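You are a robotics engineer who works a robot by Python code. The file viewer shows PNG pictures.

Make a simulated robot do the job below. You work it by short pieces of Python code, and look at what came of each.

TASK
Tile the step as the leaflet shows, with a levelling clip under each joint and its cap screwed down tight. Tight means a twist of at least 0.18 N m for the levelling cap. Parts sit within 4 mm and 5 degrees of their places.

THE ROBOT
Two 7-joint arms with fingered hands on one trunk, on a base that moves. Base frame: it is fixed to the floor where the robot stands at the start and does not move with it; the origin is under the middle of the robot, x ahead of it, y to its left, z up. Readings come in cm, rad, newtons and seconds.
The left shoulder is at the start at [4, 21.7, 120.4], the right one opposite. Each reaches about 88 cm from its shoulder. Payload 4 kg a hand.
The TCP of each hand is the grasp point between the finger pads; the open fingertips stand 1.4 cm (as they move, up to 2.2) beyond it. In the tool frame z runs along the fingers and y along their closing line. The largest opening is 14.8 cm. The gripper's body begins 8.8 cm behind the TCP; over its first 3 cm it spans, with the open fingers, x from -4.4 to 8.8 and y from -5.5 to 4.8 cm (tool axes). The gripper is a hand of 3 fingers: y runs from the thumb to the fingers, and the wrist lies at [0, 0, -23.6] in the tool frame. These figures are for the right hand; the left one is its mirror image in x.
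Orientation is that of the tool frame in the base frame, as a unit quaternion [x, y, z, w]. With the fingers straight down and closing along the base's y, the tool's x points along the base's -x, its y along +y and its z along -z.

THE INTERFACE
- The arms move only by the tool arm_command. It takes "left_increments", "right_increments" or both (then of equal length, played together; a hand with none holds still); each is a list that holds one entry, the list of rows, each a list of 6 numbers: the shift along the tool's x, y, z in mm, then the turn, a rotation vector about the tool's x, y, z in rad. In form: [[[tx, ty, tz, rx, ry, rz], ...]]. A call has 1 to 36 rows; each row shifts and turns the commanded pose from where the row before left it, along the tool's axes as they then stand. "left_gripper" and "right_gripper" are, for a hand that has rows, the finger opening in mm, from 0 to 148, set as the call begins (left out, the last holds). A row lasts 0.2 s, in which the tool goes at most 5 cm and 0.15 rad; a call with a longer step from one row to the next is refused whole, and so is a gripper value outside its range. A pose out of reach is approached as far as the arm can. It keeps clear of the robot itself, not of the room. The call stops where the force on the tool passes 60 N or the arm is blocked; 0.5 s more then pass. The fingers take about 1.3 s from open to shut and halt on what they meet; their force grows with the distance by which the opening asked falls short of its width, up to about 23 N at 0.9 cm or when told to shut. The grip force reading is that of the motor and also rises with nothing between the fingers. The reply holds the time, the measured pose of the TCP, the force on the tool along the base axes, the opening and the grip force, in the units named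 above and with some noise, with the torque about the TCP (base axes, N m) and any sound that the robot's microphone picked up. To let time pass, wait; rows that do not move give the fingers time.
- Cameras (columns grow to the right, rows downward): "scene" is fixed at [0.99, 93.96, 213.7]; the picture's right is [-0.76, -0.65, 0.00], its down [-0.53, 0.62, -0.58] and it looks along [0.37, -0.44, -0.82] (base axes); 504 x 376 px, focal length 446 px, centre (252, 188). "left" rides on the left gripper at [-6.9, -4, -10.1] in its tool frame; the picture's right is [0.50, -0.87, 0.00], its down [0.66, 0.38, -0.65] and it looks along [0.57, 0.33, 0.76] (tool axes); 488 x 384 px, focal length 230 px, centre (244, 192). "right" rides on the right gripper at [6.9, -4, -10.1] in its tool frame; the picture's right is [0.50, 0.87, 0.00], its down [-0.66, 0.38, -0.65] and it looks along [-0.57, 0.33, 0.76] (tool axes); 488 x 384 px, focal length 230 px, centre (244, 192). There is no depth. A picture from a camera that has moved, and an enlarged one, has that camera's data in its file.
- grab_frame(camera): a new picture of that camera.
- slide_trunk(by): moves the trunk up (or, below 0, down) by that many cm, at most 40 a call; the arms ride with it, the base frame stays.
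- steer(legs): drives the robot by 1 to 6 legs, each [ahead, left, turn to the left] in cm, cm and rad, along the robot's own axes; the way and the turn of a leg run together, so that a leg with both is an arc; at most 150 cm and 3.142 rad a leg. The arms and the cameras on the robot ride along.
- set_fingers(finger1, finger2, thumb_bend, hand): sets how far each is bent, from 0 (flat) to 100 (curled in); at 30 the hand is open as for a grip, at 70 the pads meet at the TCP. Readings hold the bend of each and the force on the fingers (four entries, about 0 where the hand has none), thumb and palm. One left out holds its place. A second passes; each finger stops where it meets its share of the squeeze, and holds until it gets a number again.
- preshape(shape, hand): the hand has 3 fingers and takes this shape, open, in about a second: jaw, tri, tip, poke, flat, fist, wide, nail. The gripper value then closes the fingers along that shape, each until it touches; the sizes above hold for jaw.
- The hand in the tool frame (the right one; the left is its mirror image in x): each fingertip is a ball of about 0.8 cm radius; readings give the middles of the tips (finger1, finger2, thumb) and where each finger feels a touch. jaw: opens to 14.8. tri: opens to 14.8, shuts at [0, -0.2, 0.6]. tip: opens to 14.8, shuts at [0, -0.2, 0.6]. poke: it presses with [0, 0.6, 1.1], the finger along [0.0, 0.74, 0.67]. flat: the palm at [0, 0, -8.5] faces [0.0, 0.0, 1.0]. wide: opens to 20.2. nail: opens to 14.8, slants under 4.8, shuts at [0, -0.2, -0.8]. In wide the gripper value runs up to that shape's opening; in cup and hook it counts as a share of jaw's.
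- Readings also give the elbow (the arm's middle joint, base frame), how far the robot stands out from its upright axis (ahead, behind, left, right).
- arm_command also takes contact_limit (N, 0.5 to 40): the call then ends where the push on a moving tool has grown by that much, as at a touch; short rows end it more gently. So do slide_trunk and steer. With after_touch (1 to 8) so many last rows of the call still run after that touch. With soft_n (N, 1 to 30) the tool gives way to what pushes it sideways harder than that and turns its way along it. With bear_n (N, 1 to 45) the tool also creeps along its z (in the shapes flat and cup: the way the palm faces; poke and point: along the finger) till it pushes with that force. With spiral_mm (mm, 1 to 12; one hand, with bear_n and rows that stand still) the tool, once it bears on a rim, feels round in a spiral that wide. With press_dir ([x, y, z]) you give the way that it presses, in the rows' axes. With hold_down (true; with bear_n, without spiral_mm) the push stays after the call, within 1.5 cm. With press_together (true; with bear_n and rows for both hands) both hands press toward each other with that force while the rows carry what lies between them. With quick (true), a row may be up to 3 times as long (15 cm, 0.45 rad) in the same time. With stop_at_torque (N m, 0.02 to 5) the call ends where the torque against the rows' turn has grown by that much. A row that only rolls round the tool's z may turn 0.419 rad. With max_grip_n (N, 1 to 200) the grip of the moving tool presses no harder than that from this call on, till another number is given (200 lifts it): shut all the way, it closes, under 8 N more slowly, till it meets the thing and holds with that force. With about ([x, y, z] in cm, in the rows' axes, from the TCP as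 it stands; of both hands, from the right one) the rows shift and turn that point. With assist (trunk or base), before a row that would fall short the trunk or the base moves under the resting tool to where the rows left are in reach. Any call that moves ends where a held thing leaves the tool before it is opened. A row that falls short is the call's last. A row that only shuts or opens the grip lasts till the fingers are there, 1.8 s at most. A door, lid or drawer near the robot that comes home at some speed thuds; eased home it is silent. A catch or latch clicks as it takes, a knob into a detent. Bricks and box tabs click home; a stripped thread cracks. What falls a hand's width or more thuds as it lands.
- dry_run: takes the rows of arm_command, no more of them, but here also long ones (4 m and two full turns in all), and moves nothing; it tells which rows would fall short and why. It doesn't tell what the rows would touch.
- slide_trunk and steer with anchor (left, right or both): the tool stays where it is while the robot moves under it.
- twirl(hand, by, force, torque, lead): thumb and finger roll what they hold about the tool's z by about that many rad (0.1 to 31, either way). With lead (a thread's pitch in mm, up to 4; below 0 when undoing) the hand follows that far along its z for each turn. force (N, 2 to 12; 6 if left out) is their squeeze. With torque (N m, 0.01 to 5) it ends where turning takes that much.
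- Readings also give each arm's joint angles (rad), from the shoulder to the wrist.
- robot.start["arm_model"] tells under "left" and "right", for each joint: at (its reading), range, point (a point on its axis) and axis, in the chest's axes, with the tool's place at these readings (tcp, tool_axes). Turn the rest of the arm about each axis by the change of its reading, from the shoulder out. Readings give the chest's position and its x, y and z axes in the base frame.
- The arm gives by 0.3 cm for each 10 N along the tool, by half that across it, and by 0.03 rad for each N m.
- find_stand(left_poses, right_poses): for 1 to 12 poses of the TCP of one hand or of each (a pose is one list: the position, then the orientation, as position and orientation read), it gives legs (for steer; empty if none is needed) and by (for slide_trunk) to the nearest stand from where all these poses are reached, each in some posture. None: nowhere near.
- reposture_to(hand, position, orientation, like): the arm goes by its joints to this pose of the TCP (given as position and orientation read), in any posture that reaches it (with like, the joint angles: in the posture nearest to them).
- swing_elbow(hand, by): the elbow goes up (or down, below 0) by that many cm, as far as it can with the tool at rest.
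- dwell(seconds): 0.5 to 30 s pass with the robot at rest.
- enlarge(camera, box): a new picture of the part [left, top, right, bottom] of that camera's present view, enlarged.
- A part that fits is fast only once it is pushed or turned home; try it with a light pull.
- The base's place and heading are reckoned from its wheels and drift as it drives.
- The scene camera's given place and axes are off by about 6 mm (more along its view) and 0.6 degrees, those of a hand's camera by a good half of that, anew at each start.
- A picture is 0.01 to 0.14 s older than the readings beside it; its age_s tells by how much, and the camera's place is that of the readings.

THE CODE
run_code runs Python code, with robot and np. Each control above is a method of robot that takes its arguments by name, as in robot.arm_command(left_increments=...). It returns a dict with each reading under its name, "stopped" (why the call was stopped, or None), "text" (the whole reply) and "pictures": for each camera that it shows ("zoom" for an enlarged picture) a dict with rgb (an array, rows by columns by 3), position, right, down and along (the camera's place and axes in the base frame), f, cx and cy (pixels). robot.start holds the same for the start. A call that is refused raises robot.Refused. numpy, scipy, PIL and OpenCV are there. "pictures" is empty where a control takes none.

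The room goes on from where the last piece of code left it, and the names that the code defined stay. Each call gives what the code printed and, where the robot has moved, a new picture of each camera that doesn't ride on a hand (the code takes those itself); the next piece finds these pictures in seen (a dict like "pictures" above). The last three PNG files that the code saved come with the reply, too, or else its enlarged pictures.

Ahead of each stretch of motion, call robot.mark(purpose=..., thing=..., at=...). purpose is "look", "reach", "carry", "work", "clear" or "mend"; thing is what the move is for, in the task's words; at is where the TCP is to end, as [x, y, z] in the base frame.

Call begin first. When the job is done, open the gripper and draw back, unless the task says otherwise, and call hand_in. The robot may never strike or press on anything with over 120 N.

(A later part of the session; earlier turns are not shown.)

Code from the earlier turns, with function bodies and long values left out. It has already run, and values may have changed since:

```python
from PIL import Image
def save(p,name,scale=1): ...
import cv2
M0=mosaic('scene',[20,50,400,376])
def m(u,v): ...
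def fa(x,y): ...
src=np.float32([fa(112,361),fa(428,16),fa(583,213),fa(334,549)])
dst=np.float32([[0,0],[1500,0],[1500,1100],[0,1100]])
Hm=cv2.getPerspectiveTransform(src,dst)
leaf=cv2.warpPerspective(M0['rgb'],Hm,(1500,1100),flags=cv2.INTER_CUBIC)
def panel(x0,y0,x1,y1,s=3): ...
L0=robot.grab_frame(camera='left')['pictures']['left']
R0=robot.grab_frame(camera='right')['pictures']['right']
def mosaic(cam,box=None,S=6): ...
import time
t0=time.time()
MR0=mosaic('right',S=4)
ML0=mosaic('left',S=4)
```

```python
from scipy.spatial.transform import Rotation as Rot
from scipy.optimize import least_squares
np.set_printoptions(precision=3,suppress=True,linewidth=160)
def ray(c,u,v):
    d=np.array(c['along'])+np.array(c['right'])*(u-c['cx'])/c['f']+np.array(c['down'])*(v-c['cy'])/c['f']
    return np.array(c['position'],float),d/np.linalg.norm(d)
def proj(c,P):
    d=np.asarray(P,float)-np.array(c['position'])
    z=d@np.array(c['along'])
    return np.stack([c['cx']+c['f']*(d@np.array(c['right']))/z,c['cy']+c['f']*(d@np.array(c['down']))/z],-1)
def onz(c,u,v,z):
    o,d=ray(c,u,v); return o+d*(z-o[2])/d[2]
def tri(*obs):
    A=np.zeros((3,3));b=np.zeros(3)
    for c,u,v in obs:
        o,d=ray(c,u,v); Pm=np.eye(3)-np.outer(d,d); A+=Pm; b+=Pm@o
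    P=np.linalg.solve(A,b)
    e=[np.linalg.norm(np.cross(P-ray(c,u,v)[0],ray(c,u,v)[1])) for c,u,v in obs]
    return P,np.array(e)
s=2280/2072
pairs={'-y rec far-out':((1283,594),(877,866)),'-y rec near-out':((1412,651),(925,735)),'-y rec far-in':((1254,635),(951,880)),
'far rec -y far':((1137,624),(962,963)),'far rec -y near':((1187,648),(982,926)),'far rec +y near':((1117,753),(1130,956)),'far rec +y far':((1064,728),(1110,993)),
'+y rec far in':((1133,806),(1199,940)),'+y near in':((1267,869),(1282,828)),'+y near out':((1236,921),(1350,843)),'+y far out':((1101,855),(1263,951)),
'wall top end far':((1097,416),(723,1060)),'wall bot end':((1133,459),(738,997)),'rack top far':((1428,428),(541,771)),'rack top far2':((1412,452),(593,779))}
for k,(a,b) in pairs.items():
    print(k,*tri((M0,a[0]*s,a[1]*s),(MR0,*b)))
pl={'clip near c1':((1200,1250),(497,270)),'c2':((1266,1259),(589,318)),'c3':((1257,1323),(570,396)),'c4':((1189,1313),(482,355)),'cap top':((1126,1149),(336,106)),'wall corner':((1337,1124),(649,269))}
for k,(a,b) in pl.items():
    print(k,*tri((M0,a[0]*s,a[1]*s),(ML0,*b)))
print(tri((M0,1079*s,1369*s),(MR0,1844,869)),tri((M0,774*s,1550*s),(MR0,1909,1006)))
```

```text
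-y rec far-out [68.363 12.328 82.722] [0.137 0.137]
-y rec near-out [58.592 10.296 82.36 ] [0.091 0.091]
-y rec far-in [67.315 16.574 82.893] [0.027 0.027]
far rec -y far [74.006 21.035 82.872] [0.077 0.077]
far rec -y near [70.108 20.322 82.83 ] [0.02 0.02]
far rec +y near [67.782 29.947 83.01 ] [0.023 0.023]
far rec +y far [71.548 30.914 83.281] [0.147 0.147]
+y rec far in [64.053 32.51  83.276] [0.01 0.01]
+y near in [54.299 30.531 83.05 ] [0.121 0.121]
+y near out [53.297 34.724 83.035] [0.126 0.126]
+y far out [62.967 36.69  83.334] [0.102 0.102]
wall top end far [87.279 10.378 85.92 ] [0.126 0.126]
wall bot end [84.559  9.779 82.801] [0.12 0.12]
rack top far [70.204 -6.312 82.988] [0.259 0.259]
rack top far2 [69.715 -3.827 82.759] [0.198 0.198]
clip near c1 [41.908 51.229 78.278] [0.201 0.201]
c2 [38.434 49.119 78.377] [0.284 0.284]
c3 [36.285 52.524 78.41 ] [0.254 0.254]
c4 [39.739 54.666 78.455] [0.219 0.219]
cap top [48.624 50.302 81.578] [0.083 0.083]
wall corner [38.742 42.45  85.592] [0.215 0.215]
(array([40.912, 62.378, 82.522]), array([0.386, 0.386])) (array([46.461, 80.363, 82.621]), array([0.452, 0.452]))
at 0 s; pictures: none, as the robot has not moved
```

```python
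def crop(c,box,s=1,name=None,grid=None,pts=None):
    l,t,r_,b=[int(v) for v in box]
    H,W=c['rgb'].shape[:2]
    M=np.array([[s,0,-l*s+(s-1)/2],[0,s,-t*s+(s-1)/2]],float)
    im=cv2.warpAffine(np.ascontiguousarray(c['rgb']).astype(np.uint8),M,(int((r_-l)*s),int((b-t)*s)),flags=cv2.INTER_CUBIC)
    if grid:
        for x in range((l//grid+1)*grid,r_,grid):
            cv2.line(im,(int((x-l)*s),0),(int((x-l)*s),8),(255,0,255),1); cv2.putText(im,str(x),(int((x-l)*s)-12,20),0,0.4,(255,0,255),1)
        for y in range((t//grid+1)*grid,b,grid):
            cv2.line(im,(0,int((y-t)*s)),(8,int((y-t)*s)),(255,0,255),1); cv2.putText(im,str(y),(10,int((y-t)*s)+4),0,0.4,(255,0,255),1)
    if pts is not None:
        for p in pts: cv2.drawMarker(im,(int(round((p[0]-l)*s-0.5)),int(round((p[1]-t)*s-0.5))),(255,0,0),cv2.MARKER_CROSS,9,1)
    if name: Image.fromarray(im).save(name)
    return im
Mt=mosaic('scene',[230,0,504,180],S=5); save(Mt,'a.png')
crop(M0,[780,1190,1440,1800],2.2,'b.png')
crop(MR0,[1760,780,1952,1240],3,'c.png')
```

```text
at 0 s; pictures: a.png, b.png, c.png
```

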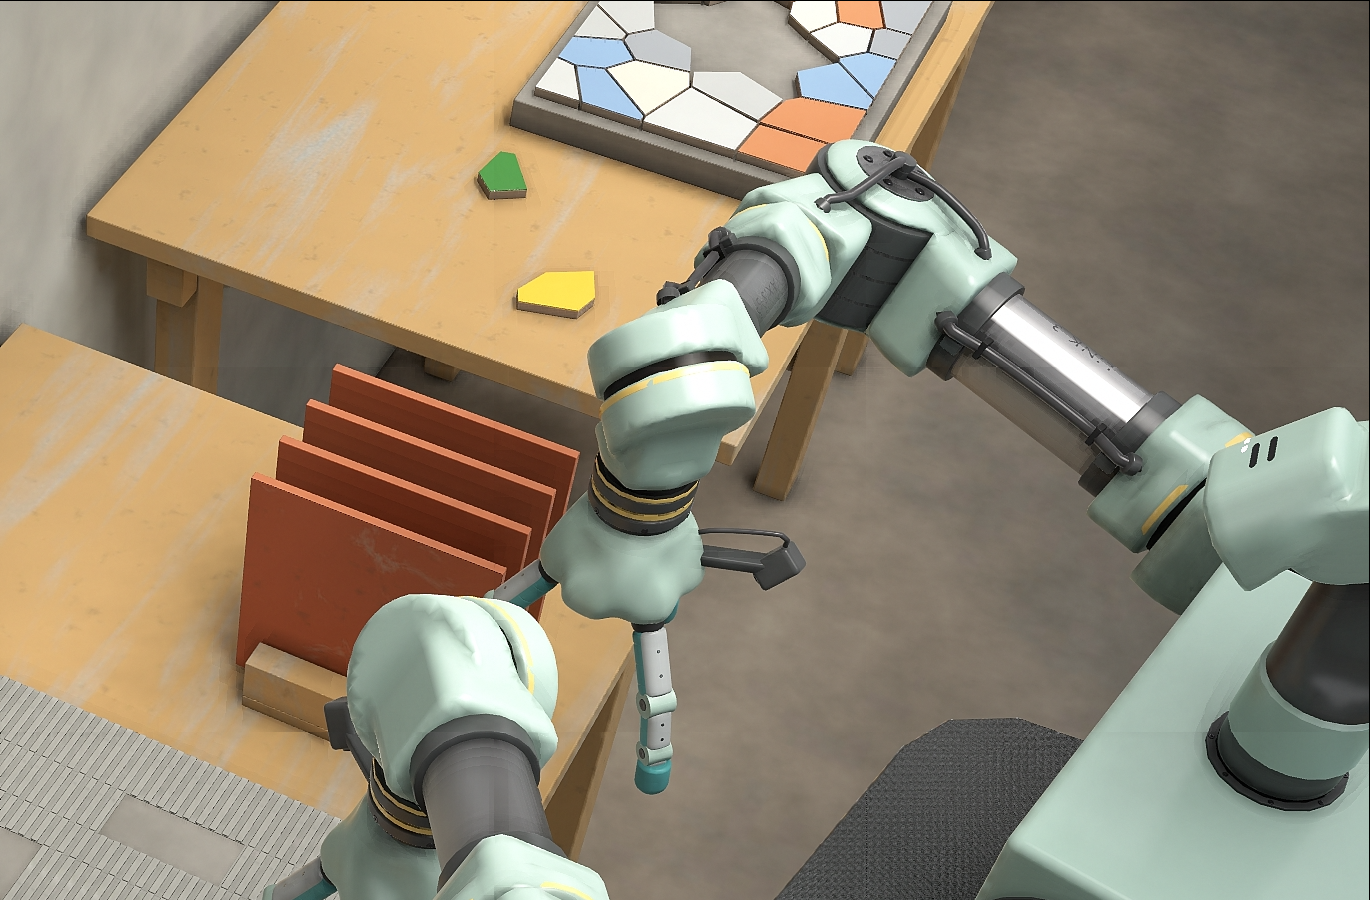

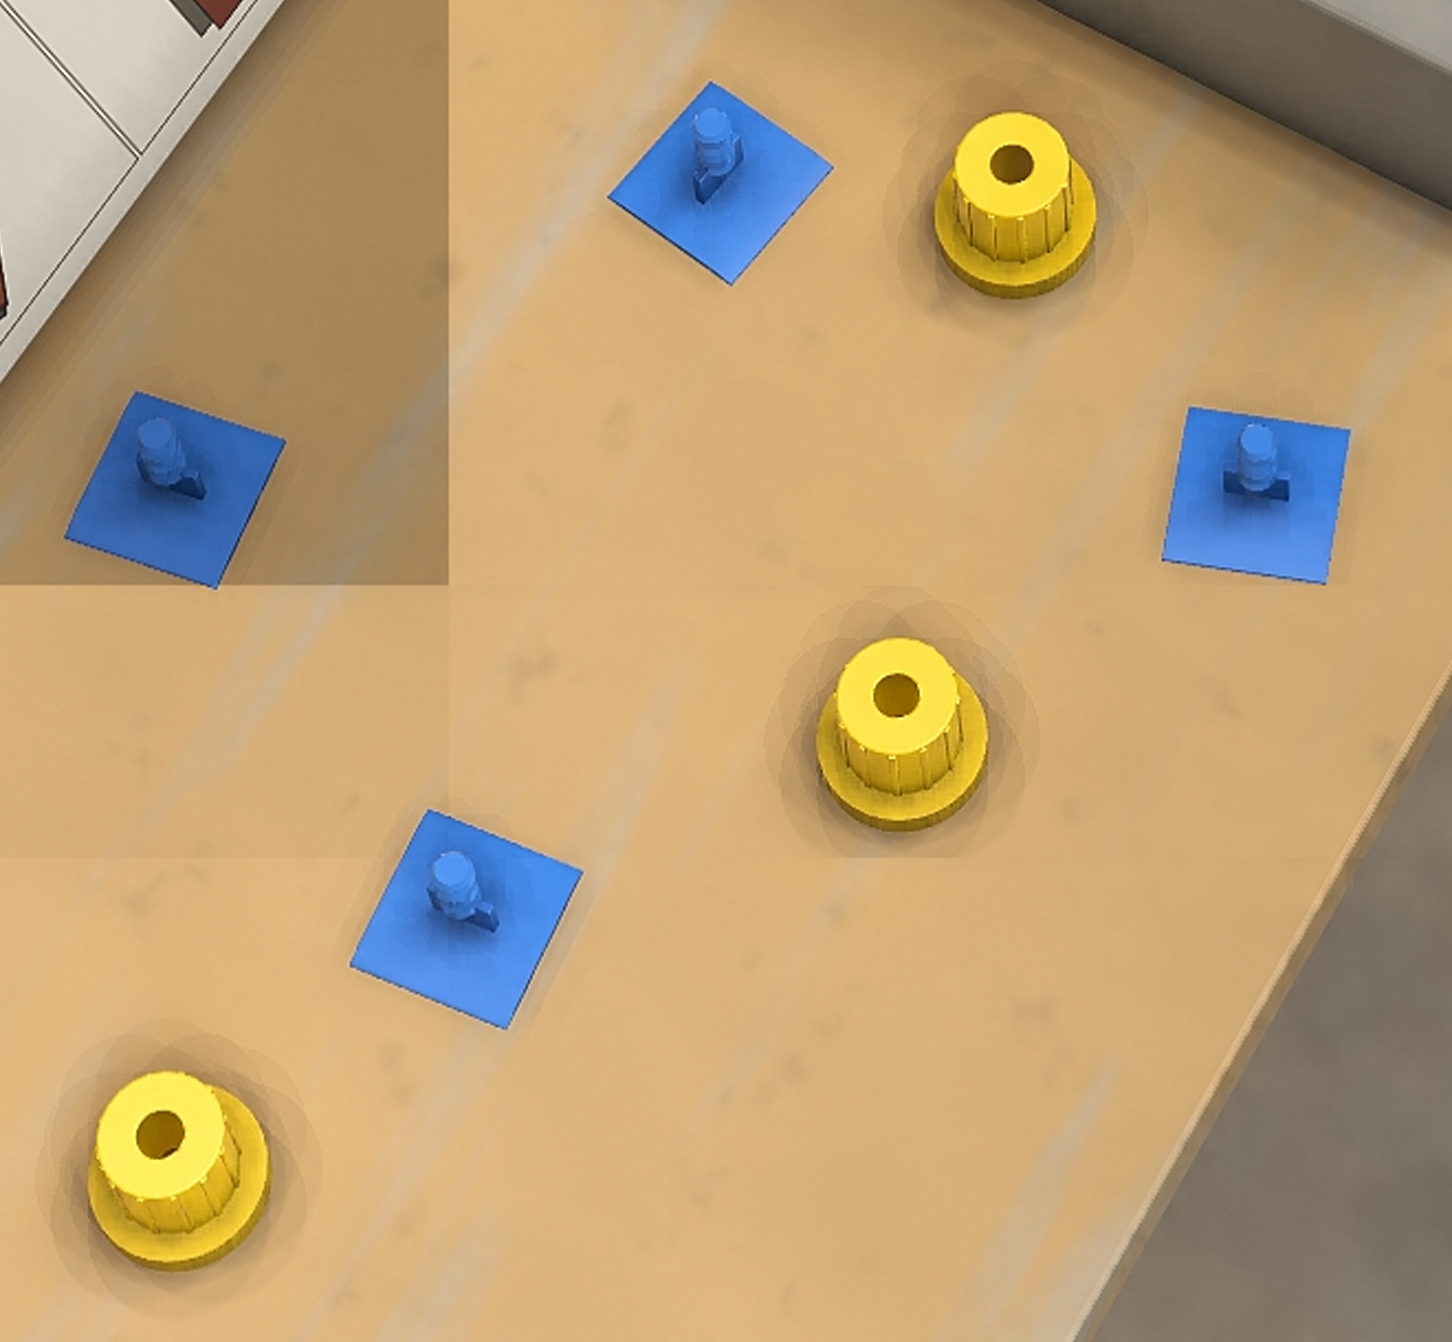

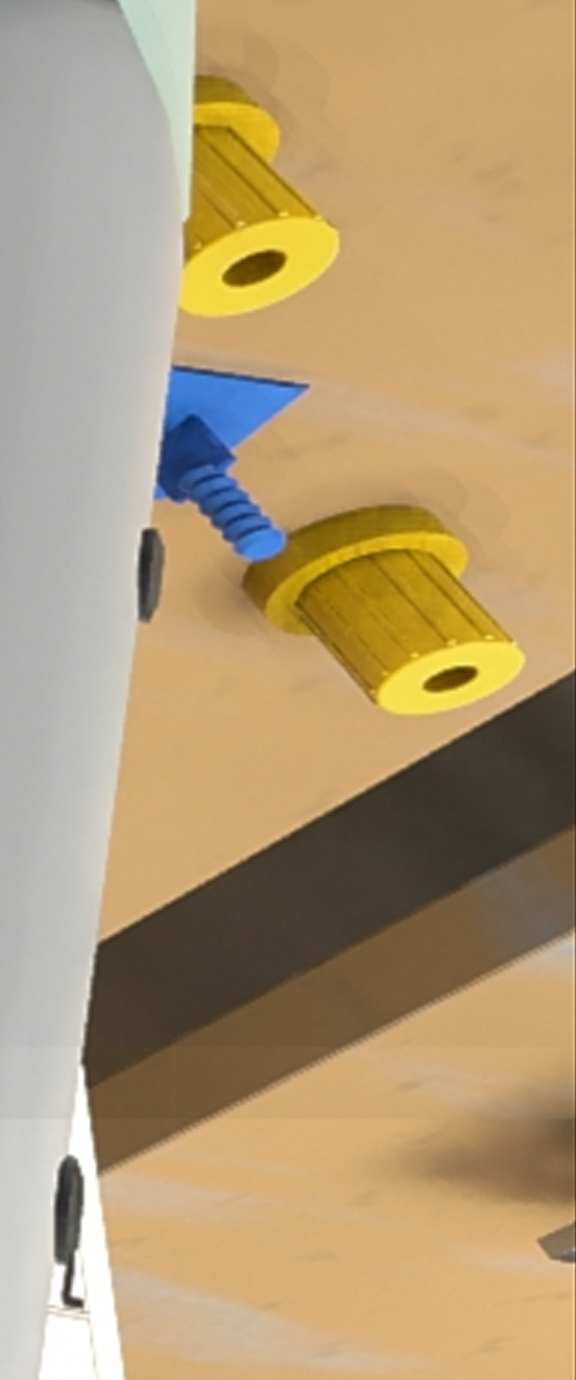

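```python
crop(M0,[1150,420,1780,1050],2.2,'a.png',grid=50)
crop(M0,[1500,100,2000,620],2.6,'b.png',grid=50)
crop(M0,[850,800,1750,1330],1.8,'c.png',grid=50)
```

```text
at 0 s; pictures: a.png, b.png, c.png
```

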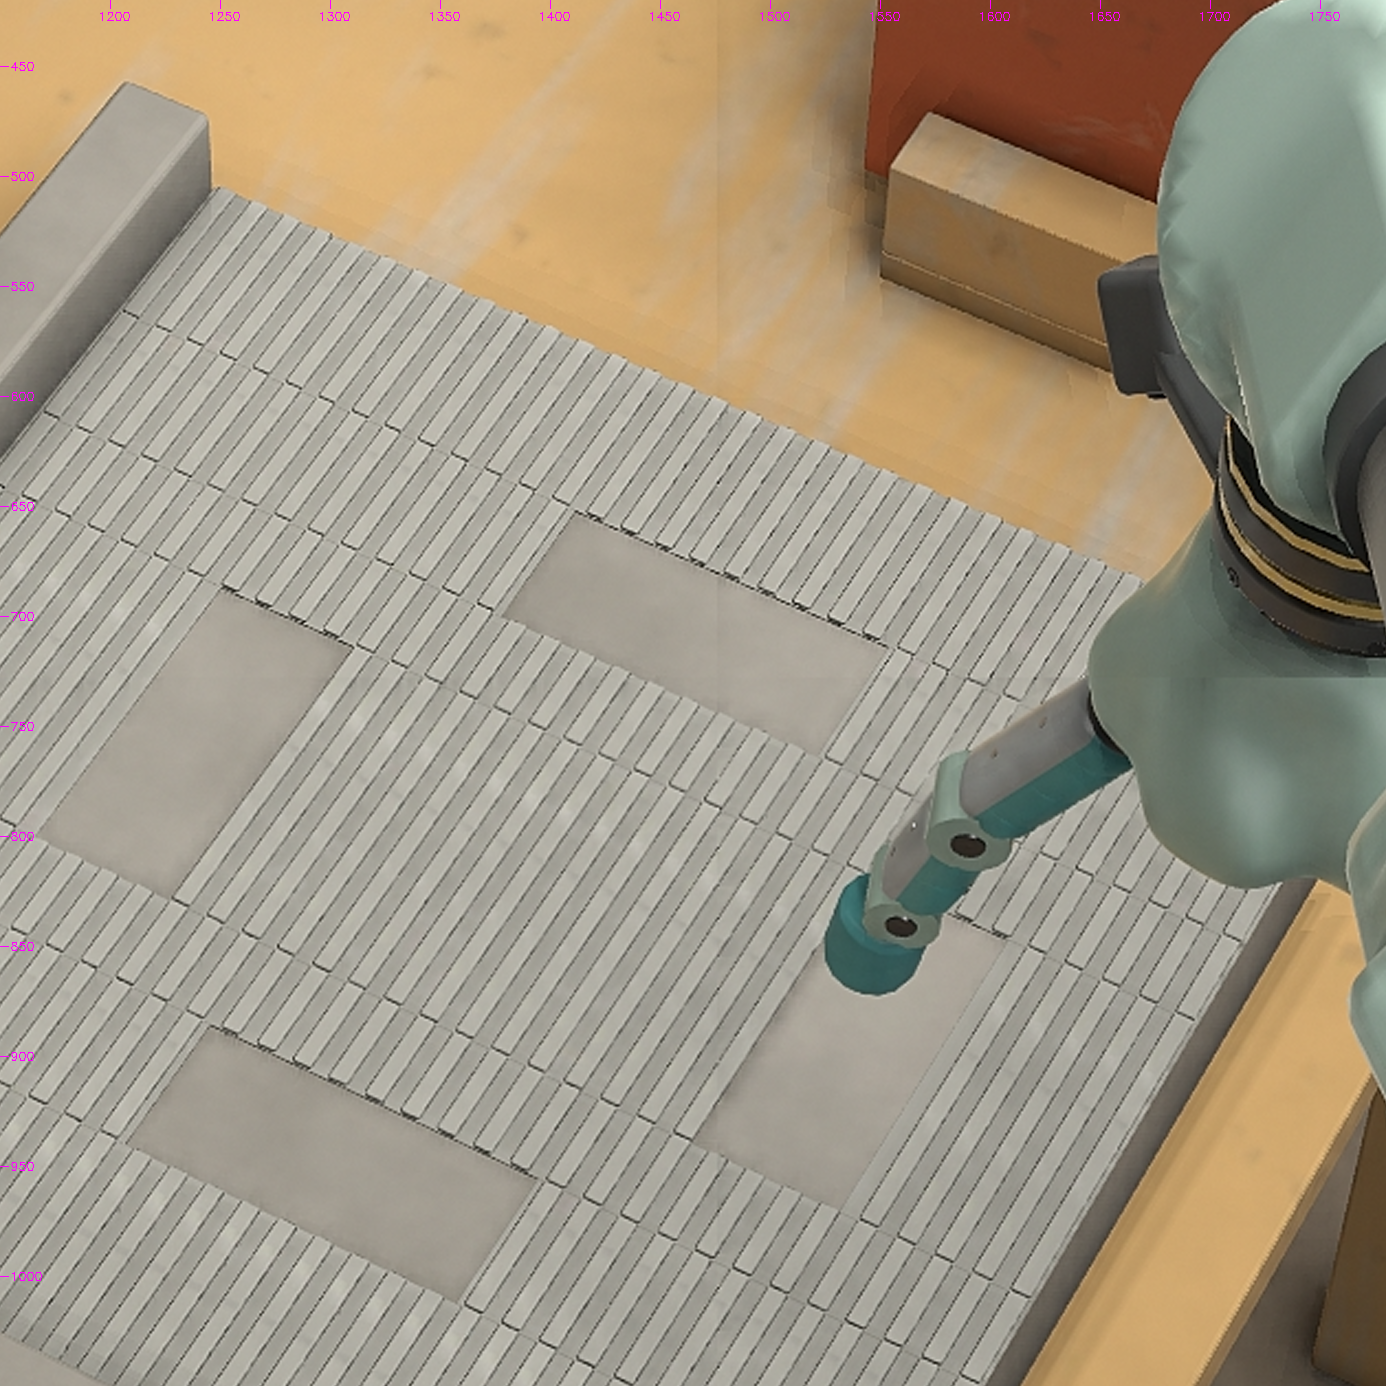

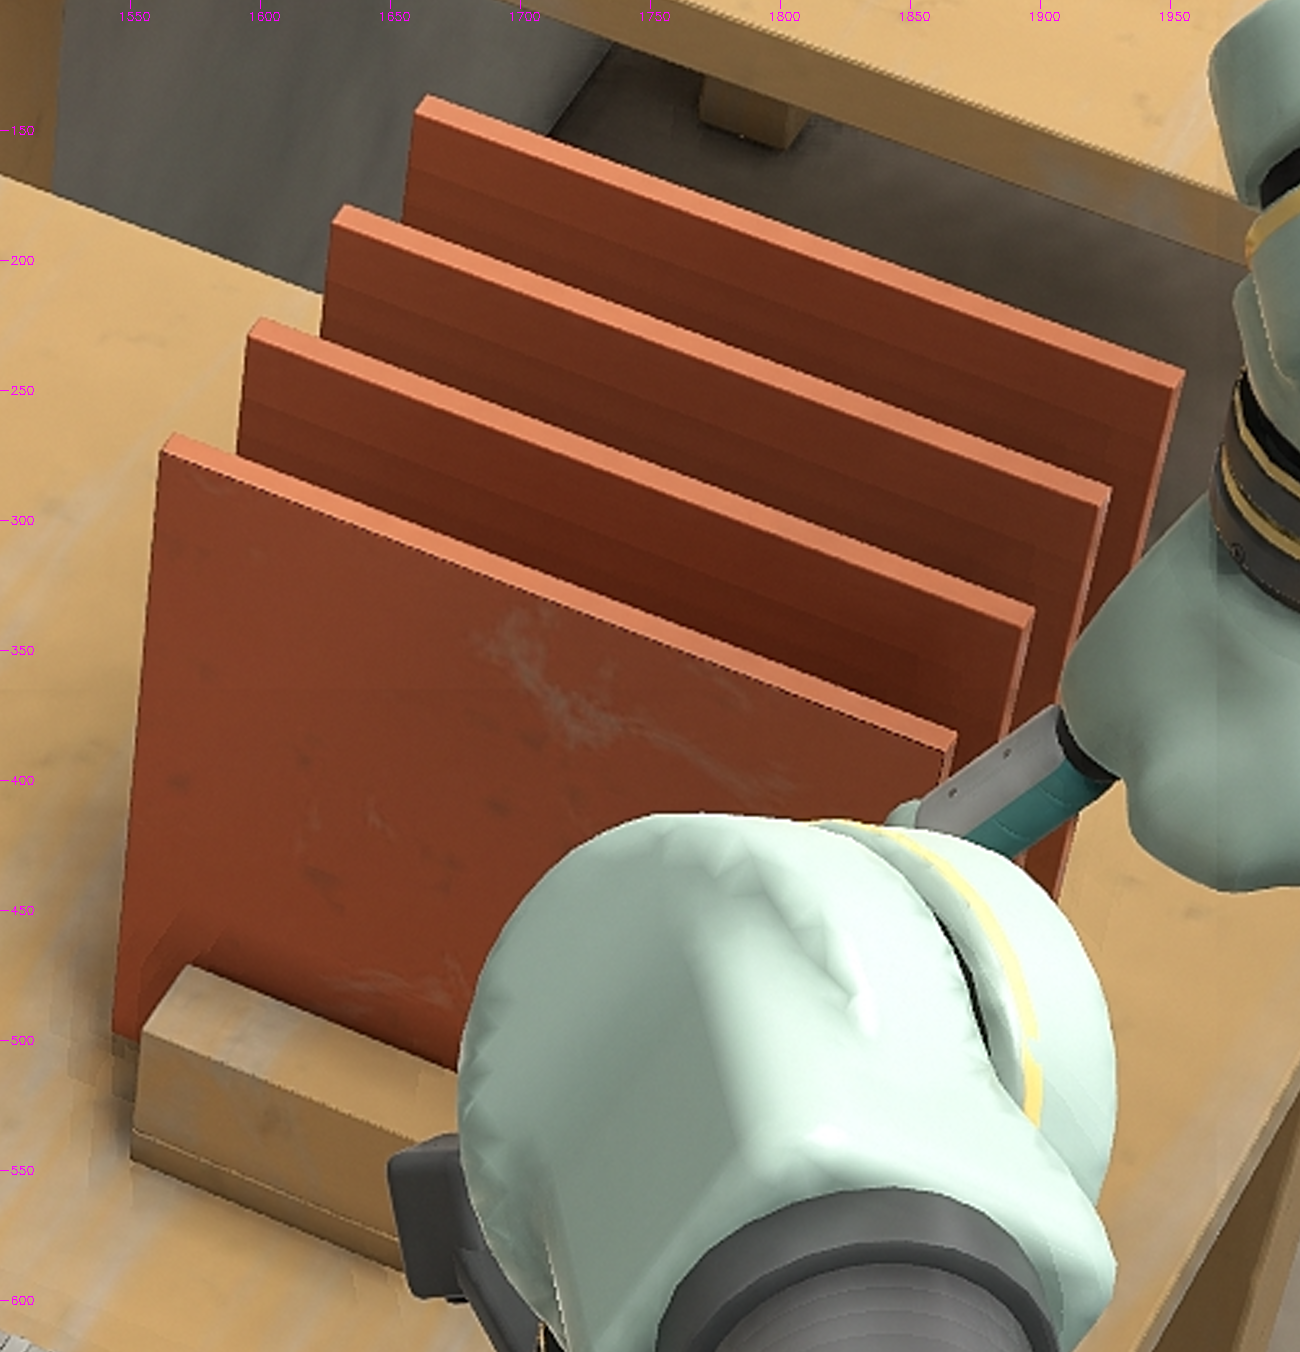

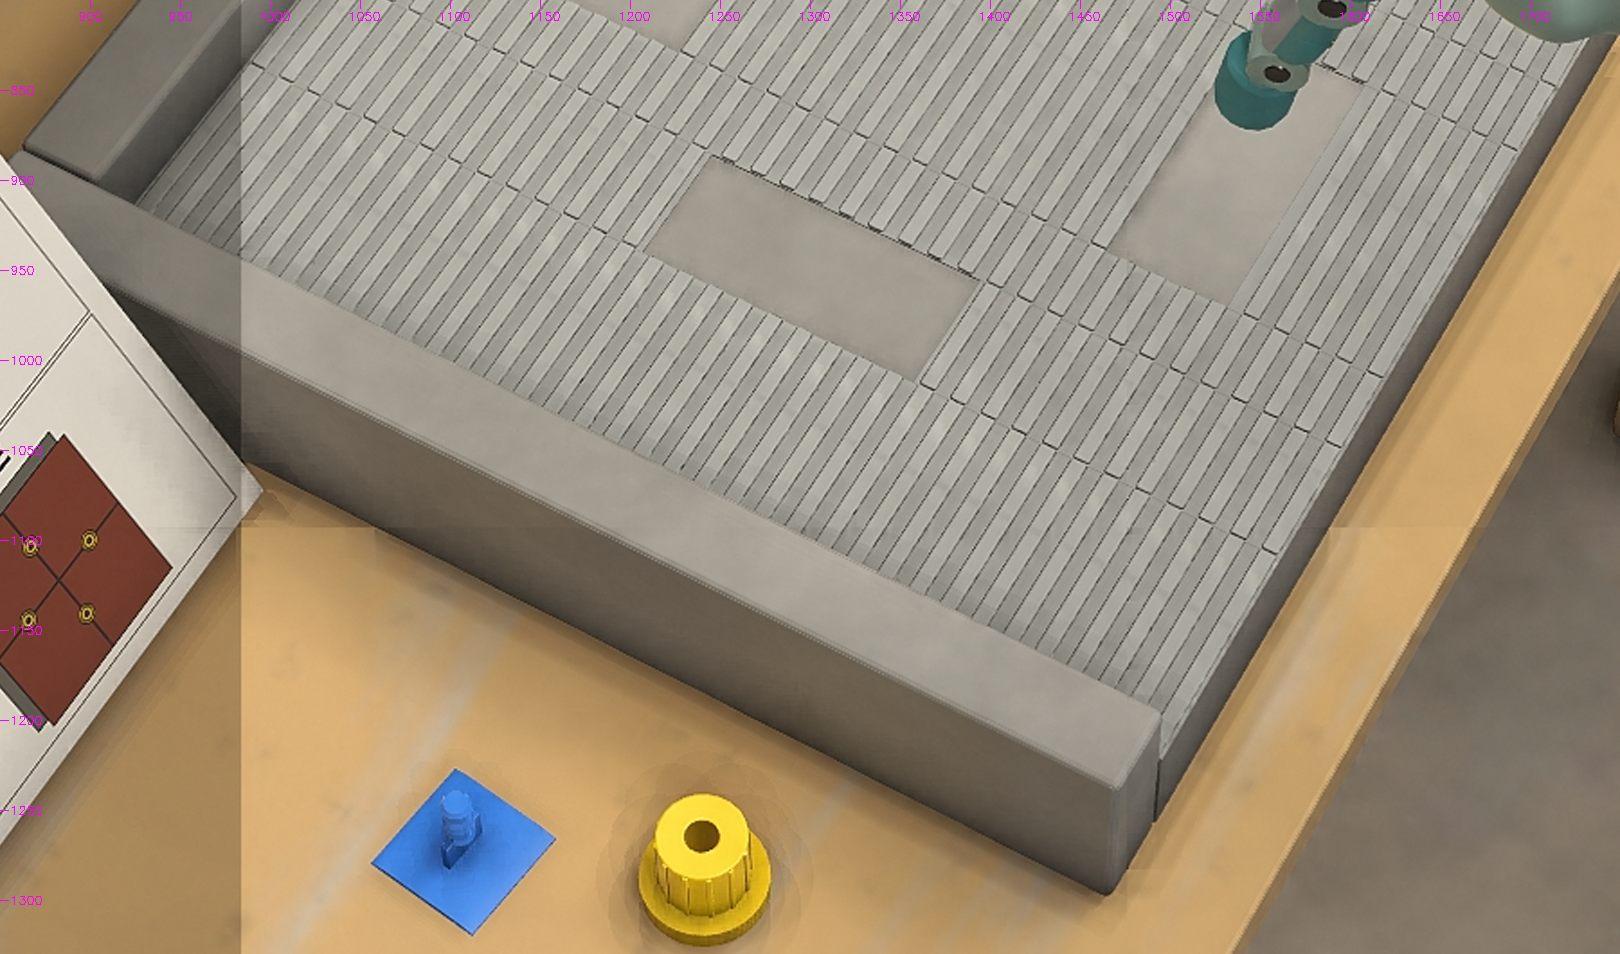

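```python
CAL={'scene':np.zeros(6),'left':np.zeros(6),'right':np.zeros(6)}
def corr(c,name,cal=None):
    p=(cal or CAL)[name]
    Rm=np.stack([c['right'],c['down'],c['along']],1).astype(float)
    U,_,Vt=np.linalg.svd(Rm); Rm=U@Vt
    R2=Rm@Rot.from_rotvec(p[3:]).as_matrix()
    d=dict(c); d['position']=np.array(c['position'])+Rm@p[:3]; d['right'],d['down'],d['along']=R2.T
    return d
VIEW={'M0':(M0,'scene'),'MR0':(MR0,'right'),'ML0':(ML0,'left')}
ca=lambda x,y:(1150+x/2.2,420+y/2.2); cb=lambda x,y:(1500+x/2.6,100+y/2.6); cc=lambda x,y:(850+x/1.8,800+y/1.8); cd=lambda x,y:(780+x/2.2,1190+y/2.2)
P0=dict(ox=75,oy=47,oz=83,yaw=0.21,g1=-8,g2=-12.2,g3=-17.5,g4=-27.5,g5=-28.4,g6=-32.6,L=-38,w=3,hw=3,hb=4,T=20,t=0.9,rx=72,ry=-6,rz=80,ryaw=0.21,lean=0,
        k1x=39,k1y=52,k1a=0.55,k2x=55,k2y=53,k2a=0.2,k3x=60,k3y=68,k3a=0.3,k4x=46,k4y=72,k4a=0.3,kw=4,c1x=48.6,c1y=50.3,c2x=41,c2y=62,c3x=46,c3y=80,ch=3.4)
def SP(p,a,b,h):
    f=lambda v:(p[v] if v[0]!='-' else -p[v[1:]]) if isinstance(v,str) else v
    a,b,h=f(a),f(b),f(h); c,s_=np.cos(p['yaw']),np.sin(p['yaw'])
    return np.array([p['ox']+c*a-s_*b,p['oy']+s_*a+c*b,p['oz']+h])
def TP(p,i,j,k): # rack tile 1: i 0 far/1 near, j 0 +y/1 -y, k 0 bottom/1 top
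    Rm=(Rot.from_euler('z',p['ryaw'])*Rot.from_euler('x',p['lean'])).as_matrix()
    return np.array([p['rx'],p['ry'],p['rz']])+Rm@np.array([-i*p['T'],-j*p['t'],k*p['T']])
def KP(p,n,i):
    a=p[f'k{n}a']+np.pi/4+i*np.pi/2; r=p['kw']/np.sqrt(2)
    return np.array([p[f'k{n}x']+r*np.cos(a),p[f'k{n}y']+r*np.sin(a),p['oz']-p['hb']+0.12])
def CP(p,n): return np.array([p[f'c{n}x'],p[f'c{n}y'],p['oz']-p['hb']+p['ch']])
OBS=[]
def ob(view,uv,fn,*args,sig=1.5): OBS.append((view,np.array(uv,float),fn,args,sig))
for uv,g in [((574,511),('g3','g6',0)),((887,647),('g4','g6',0)),((503,616),('g3','g5',0)),((823,757),('g4','g5',0)),((222,587),('g1','g4',0)),((353,647),('g2','g4',0)),((173,898),('g2','g3',0)),((40,837),('g1','g3',0)),((210,1025),('g3','g2',0)),((538,1178),('g4','g2',0)),((460,1302),('g4','g1',0)),((127,1143),('g3','g1',0)),((1007,936),('g6','g4',0)),((693,1141),('g5','g3',0)),((842,1210),('g6','g3',0)),((212,189),(0,'L',0)),((128,82),('w','L','hw')),((207,116),(0,'L','hw'))]: ob('M0',ca(*uv),SP,*g)
for uv,g in [((1118,787),('L','w','hw')),((1162,712),('L',0,'hw')),((1110,896),('L','w','-hb')),((1160,760),('L',0,0)),((1155,821),('L',0,'-hb')),((97,181),(0,0,'hw')),((24,147),('w',0,'hw'))]: ob('M0',cc(*uv),SP,*g,sig=2)
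for uv,g in [((1127,655),('g6','g4',0)),((1308,713),('g6','g3',0)),((1262,775),('g5','g3',0)),((1087,727),('g5','g4',0)),((925,735),('g4','g6',0)),((1006,754),('g4','g5',0)),((951,880),('g3','g5',0)),((877,866),('g3','g6',0)),((1282,828),('g4','g2',0)),((1350,843),('g4','g1',0)),((1263,951),('g3','g1',0)),((1199,940),('g3','g2',0)),((982,926),('g2','g4',0)),((1130,956),('g2','g3',0)),((1110,993),('g1','g3',0)),((962,963),('g1','g4',0)),((891,424),('L','L','-hb')),((882,463),('L','L',0)),((738,997),(0,'L',0)),((1252,1095),(0,0,0)),((1257,1130),(0,0,'hw')),((723,1060),('w','L','hw'))]: ob('MR0',uv,SP,*g,sig=2)
for uv,g in [((649,269),('L','w','hw')),((698,211),('L',0,'hw')),((717,195),('L',0,0))]: ob('ML0',uv,SP,*g,sig=3)
for uv,g in [((160,451),(0,0,1)),((174,433),(0,1,1)),((944,752),(1,0,1)),((957,733),(1,1,1)),((112,1033),(0,0,0))]: ob('M0',cb(*uv),TP,*g,sig=1)
for uv,g in [((575,404),(1,0,0)),((558,400),(1,1,0)),((82,628),(1,1,1)),((118,632),(1,0,1)),((117,1036),(0,0,1)),((95,1031),(0,1,1))]: ob('MR0',uv,TP,*g,sig=2)
kc={1:[(1189,407),(1350,430),(1326,584),(1162,560)],2:[(711,81),(833,167),(731,284),(609,197)],3:[(136,391),(285,441),(216,588),(65,537)],4:[(428,809),(582,872),(507,1028),(350,965)]}
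for n,l in kc.items():
    for uv,i in zip(l,[3,2,1,0]): ob('M0',cd(*uv),KP,n,i,sig=0.7)
for uv,i in zip([(497,270),(589,318),(570,396),(482,355)],[3,2,1,0]): ob('ML0',uv,KP,1,i,sig=1)
ob('ML0',(188,71),KP,2,1,sig=1)
ob('M0',cd(1011,163),CP,1,sig=.7); ob('M0',cd(896,694),CP,2,sig=.7); ob('M0',cd(160,1134),CP,3,sig=.7)
ob('ML0',(336,106),CP,1,sig=1); ob('MR0',(1760+254/3,780+268/3),CP,2,sig=1); ob('MR0',(1760+451/3,780+677/3),CP,3,sig=1)
PRI=[]
VOFF={}
def solve(P0,verbose=True):
    keys=list(P0); views=[v for v in VIEW if VIEW[v][1]!='scene']
    def unpack(x):
        p=dict(zip(keys,x)); n=len(keys)
        cal={'scene':x[n:n+6],'left':x[n+6:n+12],'right':x[n+12:n+18]}
        vo={v:x[n+18+6*i:n+24+6*i] for i,v in enumerate(views)}
        return p,cal,vo
    def cams(cal,vo):
        return {v:corr(c,nm,{nm:cal[nm]+vo.get(v,0)}) for v,(c,nm) in VIEW.items()}
    def res(x):
        p,cal,vo=unpack(x); C=cams(cal,vo); r=[]
        for v,uv,fn,args,sig in OBS: r+=list((proj(C[v],fn(p,*args))-uv)/sig)
        r+=list(cal['scene']/np.array([.4,.4,.8,.007,.007,.007]))
        for h in('left','right'): r+=list(cal[h]/np.array([.22,.22,.35,.004,.004,.004]))
        for v in views: r+=list(vo[v]/np.array([.04,.04,.04,.001,.001,.001]))
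        for f in PRI: r+=list(np.atleast_1d(f(p)))
        return np.array(r)
    x0=np.concatenate([[P0[k] for k in keys],CAL['scene'],CAL['left'],CAL['right']]+[VOFF.get(v,np.zeros(6)) for v in views])
    so=least_squares(res,x0,loss='soft_l1',x_scale='jac')
    p,cal,vo=unpack(so.x); cov=np.linalg.pinv(so.jac.T@so.jac); sd=np.sqrt(np.diag(cov))
    CAL.update(cal); VOFF.update(vo)
    if verbose:
        print('; '.join(f'{k} {p[k]:.3f}±{sd[i]:.2f}' for i,k in enumerate(keys))); print(cal)
        r=so.fun[:2*len(OBS)].reshape(-1,2); print('rms',np.sqrt((r**2).mean()))
        for o,e in zip(OBS,r):
            if np.abs(e).max()>2.5: print('  ',o[0],o[2].__name__,o[3],e*o[4])
    return p
P=solve(P0)
```

```text
ox 75.408±0.44; oy 46.127±0.38; oz 85.942±0.60; yaw 0.195±0.00; g1 -7.871±0.09; g2 -12.052±0.11; g3 -15.065±0.13; g4 -24.801±0.19; g5 -27.755±0.22; g6 -31.990±0.25; L -37.291±0.29; w 2.729±0.08; hw 2.935±0.11; hb 4.489±0.14; T 20.577±0.41; t 0.641±0.12; rx 73.634±0.76; ry -7.337±0.45; rz 79.608±0.84; ryaw 0.094±0.02; lean 0.240±0.01; k1x 38.566±0.36; k1y 50.713±0.34; k1a 0.553±0.01; k2x 53.889±0.38; k2y 53.029±0.37; k2a 0.067±0.01; k3x 58.189±0.42; k3y 67.264±0.46; k3a 0.375±0.01; k4x 45.597±0.40; k4y 70.173±0.46; k4a 0.324±0.01; kw 3.908±0.03; c1x 47.681±0.36; c1y 49.180±0.34; c2x 40.835±0.38; c2y 60.770±0.40; c3x 46.230±0.42; c3y 78.478±0.51; ch 3.352±0.08
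{'scene': array([-2.09 , -0.358,  0.497,  0.008,  0.022, -0.01 ]), 'left': array([ 0.031,  0.581, -0.255, -0.002, -0.   , -0.004]), 'right': array([-0.011, -0.327,  0.896, -0.032,  0.007,  0.001])}
rms 7.197718907175558
   M0 SP (0, 'L', 'hw') [-0.377  3.887]
   MR0 SP ('g6', 'g3', 0) [ 7.986 -0.384]
   MR0 SP ('g5', 'g3', 0) [5.99  0.924]
   MR0 SP ('g3', 'g5', 0) [-6.21  2.35]
   MR0 SP ('g3', 'g6', 0) [-7.035  0.18 ]
   MR0 SP ('g4', 'g2', 0) [6.809 0.663]
   MR0 SP ('g4', 'g1', 0) [7.339 2.919]
   MR0 SP ('g1', 'g3', 0) [-7.719  1.498]
   MR0 SP ('g1', 'g4', 0) [-6.57   2.802]
   MR0 SP ('L', 'L', '-hb') [ -2.536 -10.617]
   MR0 SP (0, 'L', 0) [-9.346  2.088]
   MR0 SP ('w', 'L', 'hw') [-9.906  2.862]
   M0 TP (0, 0, 1) [ 12.469 -41.371]
   M0 TP (0, 1, 1) [ 12.178 -38.074]
   M0 TP (1, 0, 1) [  0.12  -19.711]
   M0 TP (1, 1, 1) [ -0.352 -16.54 ]
   M0 TP (0, 0, 0) [-30.908   0.008]
   MR0 TP (1, 1, 1) [11.578 -8.463]
   MR0 TP (0, 0, 1) [82.499  0.743]
   MR0 TP (0, 1, 1) [88.39  -1.306]
   MR0 CP (2,) [7.374 0.195]
   MR0 CP (3,) [-0.385 -2.657]
at 0 s; pictures: none, as the robot has not moved
```

```python
OBS=[o for o in OBS if o[2] is not TP]
def TP(p,n,i,j,k):
    Rz=Rot.from_euler('z',p['ryaw']).as_matrix()
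    Rm=Rz@Rot.from_euler('x',p[f'lean{n}']).as_matrix()
    return np.array([p['rx'],p['ry'],p['rz']])+Rz@np.array([0,-(n-1)*p['pitch'],0])+Rm@np.array([-i*p['T'],-j*p['t'],k*p['T']])
tt={1:[(160,451),(174,433),(944,752),(957,733)],2:[(248,335),(261,317),(1021,626),(1034,608)],3:[(332,222),(345,204),(1098,506),(1110,489)],4:[(415,110),(427,94),(1173,389),(1185,371)]}
for n,l in tt.items():
    for uv,g in zip(l,[(0,0,1),(0,1,1),(1,0,1),(1,1,1)]): ob('M0',cb(*uv),TP,n,*g,sig=1)
ob('M0',cb(112,1033),TP,1,0,0,0,sig=1)
for uv,g in [((575,404),(1,1,0,0)),((558,400),(1,1,1,0)),((82,628),(2,1,1,1)),((118,632),(2,1,0,1)),((117,1036),(2,0,0,1)),((95,1031),(2,0,1,1)),((189,286),(4,1,1,0)),((208,293),(4,1,0,0))]: ob('MR0',uv,TP,*g,sig=2)
P0.pop('lean'); P0.update(pitch=4.5,lean1=0,lean2=0,lean3=0,lean4=0)
for k in CAL: CAL[k]=np.zeros(6)
VOFF.clear()
P=solve(P0)
```

```text
ox 76.296±0.32; oy 46.538±0.32; oz 84.148±0.33; yaw 0.198±0.00; g1 -7.977±0.08; g2 -12.214±0.09; g3 -15.255±0.10; g4 -25.198±0.15; g5 -28.211±0.17; g6 -32.544±0.19; L -38.096±0.22; w 2.815±0.07; hw 3.025±0.08; hb 4.333±0.10; T 19.906±0.12; t 0.710±0.04; rx 71.550±0.34; ry -6.574±0.29; rz 80.560±0.39; ryaw 0.194±0.00; k1x 38.741±0.22; k1y 51.069±0.28; k1a 0.556±0.01; k2x 54.324±0.26; k2y 53.460±0.31; k2a 0.069±0.01; k3x 58.666±0.29; k3y 67.875±0.38; k3a 0.379±0.01; k4x 45.834±0.26; k4y 70.757±0.37; k4a 0.328±0.01; kw 3.963±0.03; c1x 47.993±0.23; c1y 49.521±0.28; c2x 40.944±0.24; c2y 61.222±0.32; c3x 46.405±0.27; c3y 79.130±0.41; ch 3.426±0.08; pitch 4.619±0.04; lean1 0.009±0.00; lean2 0.008±0.00; lean3 0.006±0.00; lean4 0.006±0.01
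{'scene': array([-0.05 ,  0.081,  0.122,  0.006,  0.006, -0.007]), 'left': array([ 0.007,  0.013,  0.291,  0.   , -0.   , -0.004]), 'right': array([-0.076,  0.077, -0.111, -0.006, -0.005,  0.001])}
rms 6.748295370115317
   MR0 SP ('g6', 'g4', 0) [-6.335  3.733]
   MR0 TP (2, 1, 1, 1) [-0.358 -6.289]
   MR0 TP (2, 0, 0, 1) [134.358  11.18 ]
   MR0 TP (2, 0, 1, 1) [135.887  12.743]
at 0 s; pictures: none, as the robot has not moved
```

```python
OBS=[o for o in OBS if not(o[0]=='MR0' and o[2] is TP and o[3] in [(2,0,0,1),(2,0,1,1)])]
ob('MR0',(117,1036),TP,3,0,0,1,sig=2); ob('MR0',(95,1031),TP,3,0,1,1,sig=2)
P=solve(P)
ST=dict(robot.start)
Z=np.array([0,0,1.])
def AB():
    c,s_=np.cos(P['yaw']),np.sin(P['yaw']); return np.array([c,s_,0]),np.array([-s_,c,0])
A,B=AB()
def S(a,b,h): return SP(P,a,b,h)
def toS(p):
    A,B=AB(); d=np.asarray(p)-S(0,0,0); return np.array([d@A,d@B,d[2]])
def pose(hand,st=None):
    st=st or ST
    return np.array(st[hand+'_position'],float),Rot.from_quat(st[hand+'_orientation'])
def rows_from(p0,R0,poses):
    rows=[]
    for p,R in poses:
        rows.append(list(R0.inv().apply(np.asarray(p)-p0)*10)+list((R0.inv()*R).as_rotvec())); p0,R0=np.asarray(p),R
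    return [[float(v) for v in r] for r in rows]
def Ryz(y,z):
    z=np.asarray(z,float); z=z/np.linalg.norm(z); y=np.asarray(y,float); y=y-z*(y@z); y/=np.linalg.norm(y)
    return Rot.from_matrix(np.stack([np.cross(y,z),y,z],1))
def Rlay(th): # hand tilted from straight down toward +A by th
    A,B=AB(); return Ryz(-A*np.cos(th)-Z*np.sin(th),-Z*np.cos(th)+A*np.sin(th))
print('robot in step',toS([0,0,0]))
for n in range(1,5): print('tile',n,toS((TP(P,n,0,0,1)+TP(P,n,1,1,1))/2),'clip',toS([P[f'k{n}x'],P[f'k{n}y'],80]))
for n in range(1,4): print('cap',toS(CP(P,n)))
Cs=corr(M0,'scene')
for uv in [(1075,1775),(1339,1300),(1590,820),(1170,82),(50,1337),(745,1775),(1475,195)]: print('table edge',toS(onz(Cs,uv[0]*s,uv[1]*s,P['oz']-P['hb'])))
for uv in [(473,1556),(905,975),(208,1394)]: print('leaflet foot',toS(onz(Cs,uv[0]*s,uv[1]*s,P['oz']-P['hb'])))
def hypo(poses,stand):
    # stand (a,b,heading rel. to A) -> poses as seen from the present stand
    o=S(stand[0],stand[1],0); o[2]=0; Rh=Rot.from_euler('z',P['yaw']+stand[2])
    return [(Rh.inv().apply(p-o),Rh.inv()*R) for p,R in poses]
def laypath(b,a0=-23,Lg=17.5,end=np.radians(75)):
    out=[]
    for f in np.linspace(0,1,7):
        al=f*np.pi/2
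        out.append((S(a0-Lg*np.sin(al),b,Lg*np.cos(al)+0.4*np.sin(al)),Rlay(f*end)))
    return out
tp=(TP(P,1,0,0,1)+TP(P,1,1,1,1))/2
pre=[(tp+Z*3,Ryz(B,-Z)),(tp-Z*2,Ryz(B,-Z)),(tp+Z*5,Ryz(B,-Z))]
r=robot.dry_run(right_increments=[rows_from(*pose('right'),pre+laypath(-32))]); print(r['text'])
```

```text
ox 76.115±0.31; oy 46.521±0.32; oz 84.102±0.34; yaw 0.198±0.00; g1 -7.975±0.08; g2 -12.210±0.09; g3 -15.247±0.10; g4 -25.172±0.15; g5 -28.178±0.17; g6 -32.515±0.19; L -38.051±0.22; w 2.812±0.07; hw 3.001±0.08; hb 4.337±0.10; T 19.859±0.12; t 0.713±0.03; rx 71.132±0.32; ry -6.331±0.28; rz 80.969±0.36; ryaw 0.197±0.00; k1x 38.588±0.22; k1y 51.067±0.29; k1a 0.556±0.01; k2x 54.164±0.25; k2y 53.458±0.31; k2a 0.069±0.01; k3x 58.510±0.28; k3y 67.871±0.38; k3a 0.378±0.01; k4x 45.688±0.26; k4y 70.758±0.38; k4a 0.328±0.01; kw 3.962±0.03; c1x 47.840±0.23; c1y 49.520±0.29; c2x 40.805±0.24; c2y 61.226±0.33; c3x 46.266±0.27; c3y 79.132±0.42; ch 3.432±0.08; pitch 4.571±0.04; lean1 0.001±0.00; lean2 0.001±0.00; lean3 0.001±0.00; lean4 0.003±0.00
{'scene': array([-0.155,  0.071,  0.106,  0.006,  0.007, -0.007]), 'left': array([ 0.057,  0.038,  0.392, -0.   ,  0.   , -0.004]), 'right': array([-0.08 ,  0.097, -0.048, -0.003, -0.003,  0.001])}
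rms 0.576509299302145
   MR0 SP ('g6', 'g4', 0) [-5.886  2.763]
robot in step [-83.769 -30.666 -84.102]
tile 1 [-25.196 -51.218  16.725] clip [-35.903  11.828  -4.102]
tile 2 [-25.199 -55.782  16.726] clip [-20.161  11.113  -4.102]
tile 3 [-25.202 -60.357  16.726] clip [-13.069  24.392  -4.102]
tile 4 [-25.205 -64.967  16.725] clip [-25.075  29.74   -4.102]
cap [-27.136   8.493  -0.905]
cap [-31.735  21.353  -0.905]
cap [-22.863  37.839  -0.905]
table edge [-42.201  39.18   -4.337]
table edge [-41.952   9.393  -4.337]
table edge [-40.716 -28.557  -4.337]
table edge [ 21.261 -79.527  -4.337]
table edge [21.661 47.48  -4.337]
table edge [-27.234  47.497  -4.337]
table edge [ -7.236 -79.647  -4.337]
leaflet foot [-7.605 45.492 -4.337]
leaflet foot [-7.716  3.542 -4.337]
leaflet foot [11.391 45.626 -4.337]
right hand would fall short: row 9, 10 (row 9: joint 2, 5 at its end (1 is at the shoulder); short by 4.6 cm and 0.209 rad; another posture of the arm reaches the last pose; with assist the robot looks for a place from which the rows are in reach)
right fingertips at the last pose, as now bent (base frame): [[43.4, 0.0, 80.5], [40.6, 14.0, 80.5], [45.1, 7.6, 92.3]]
at 0 s; pictures: scene
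```

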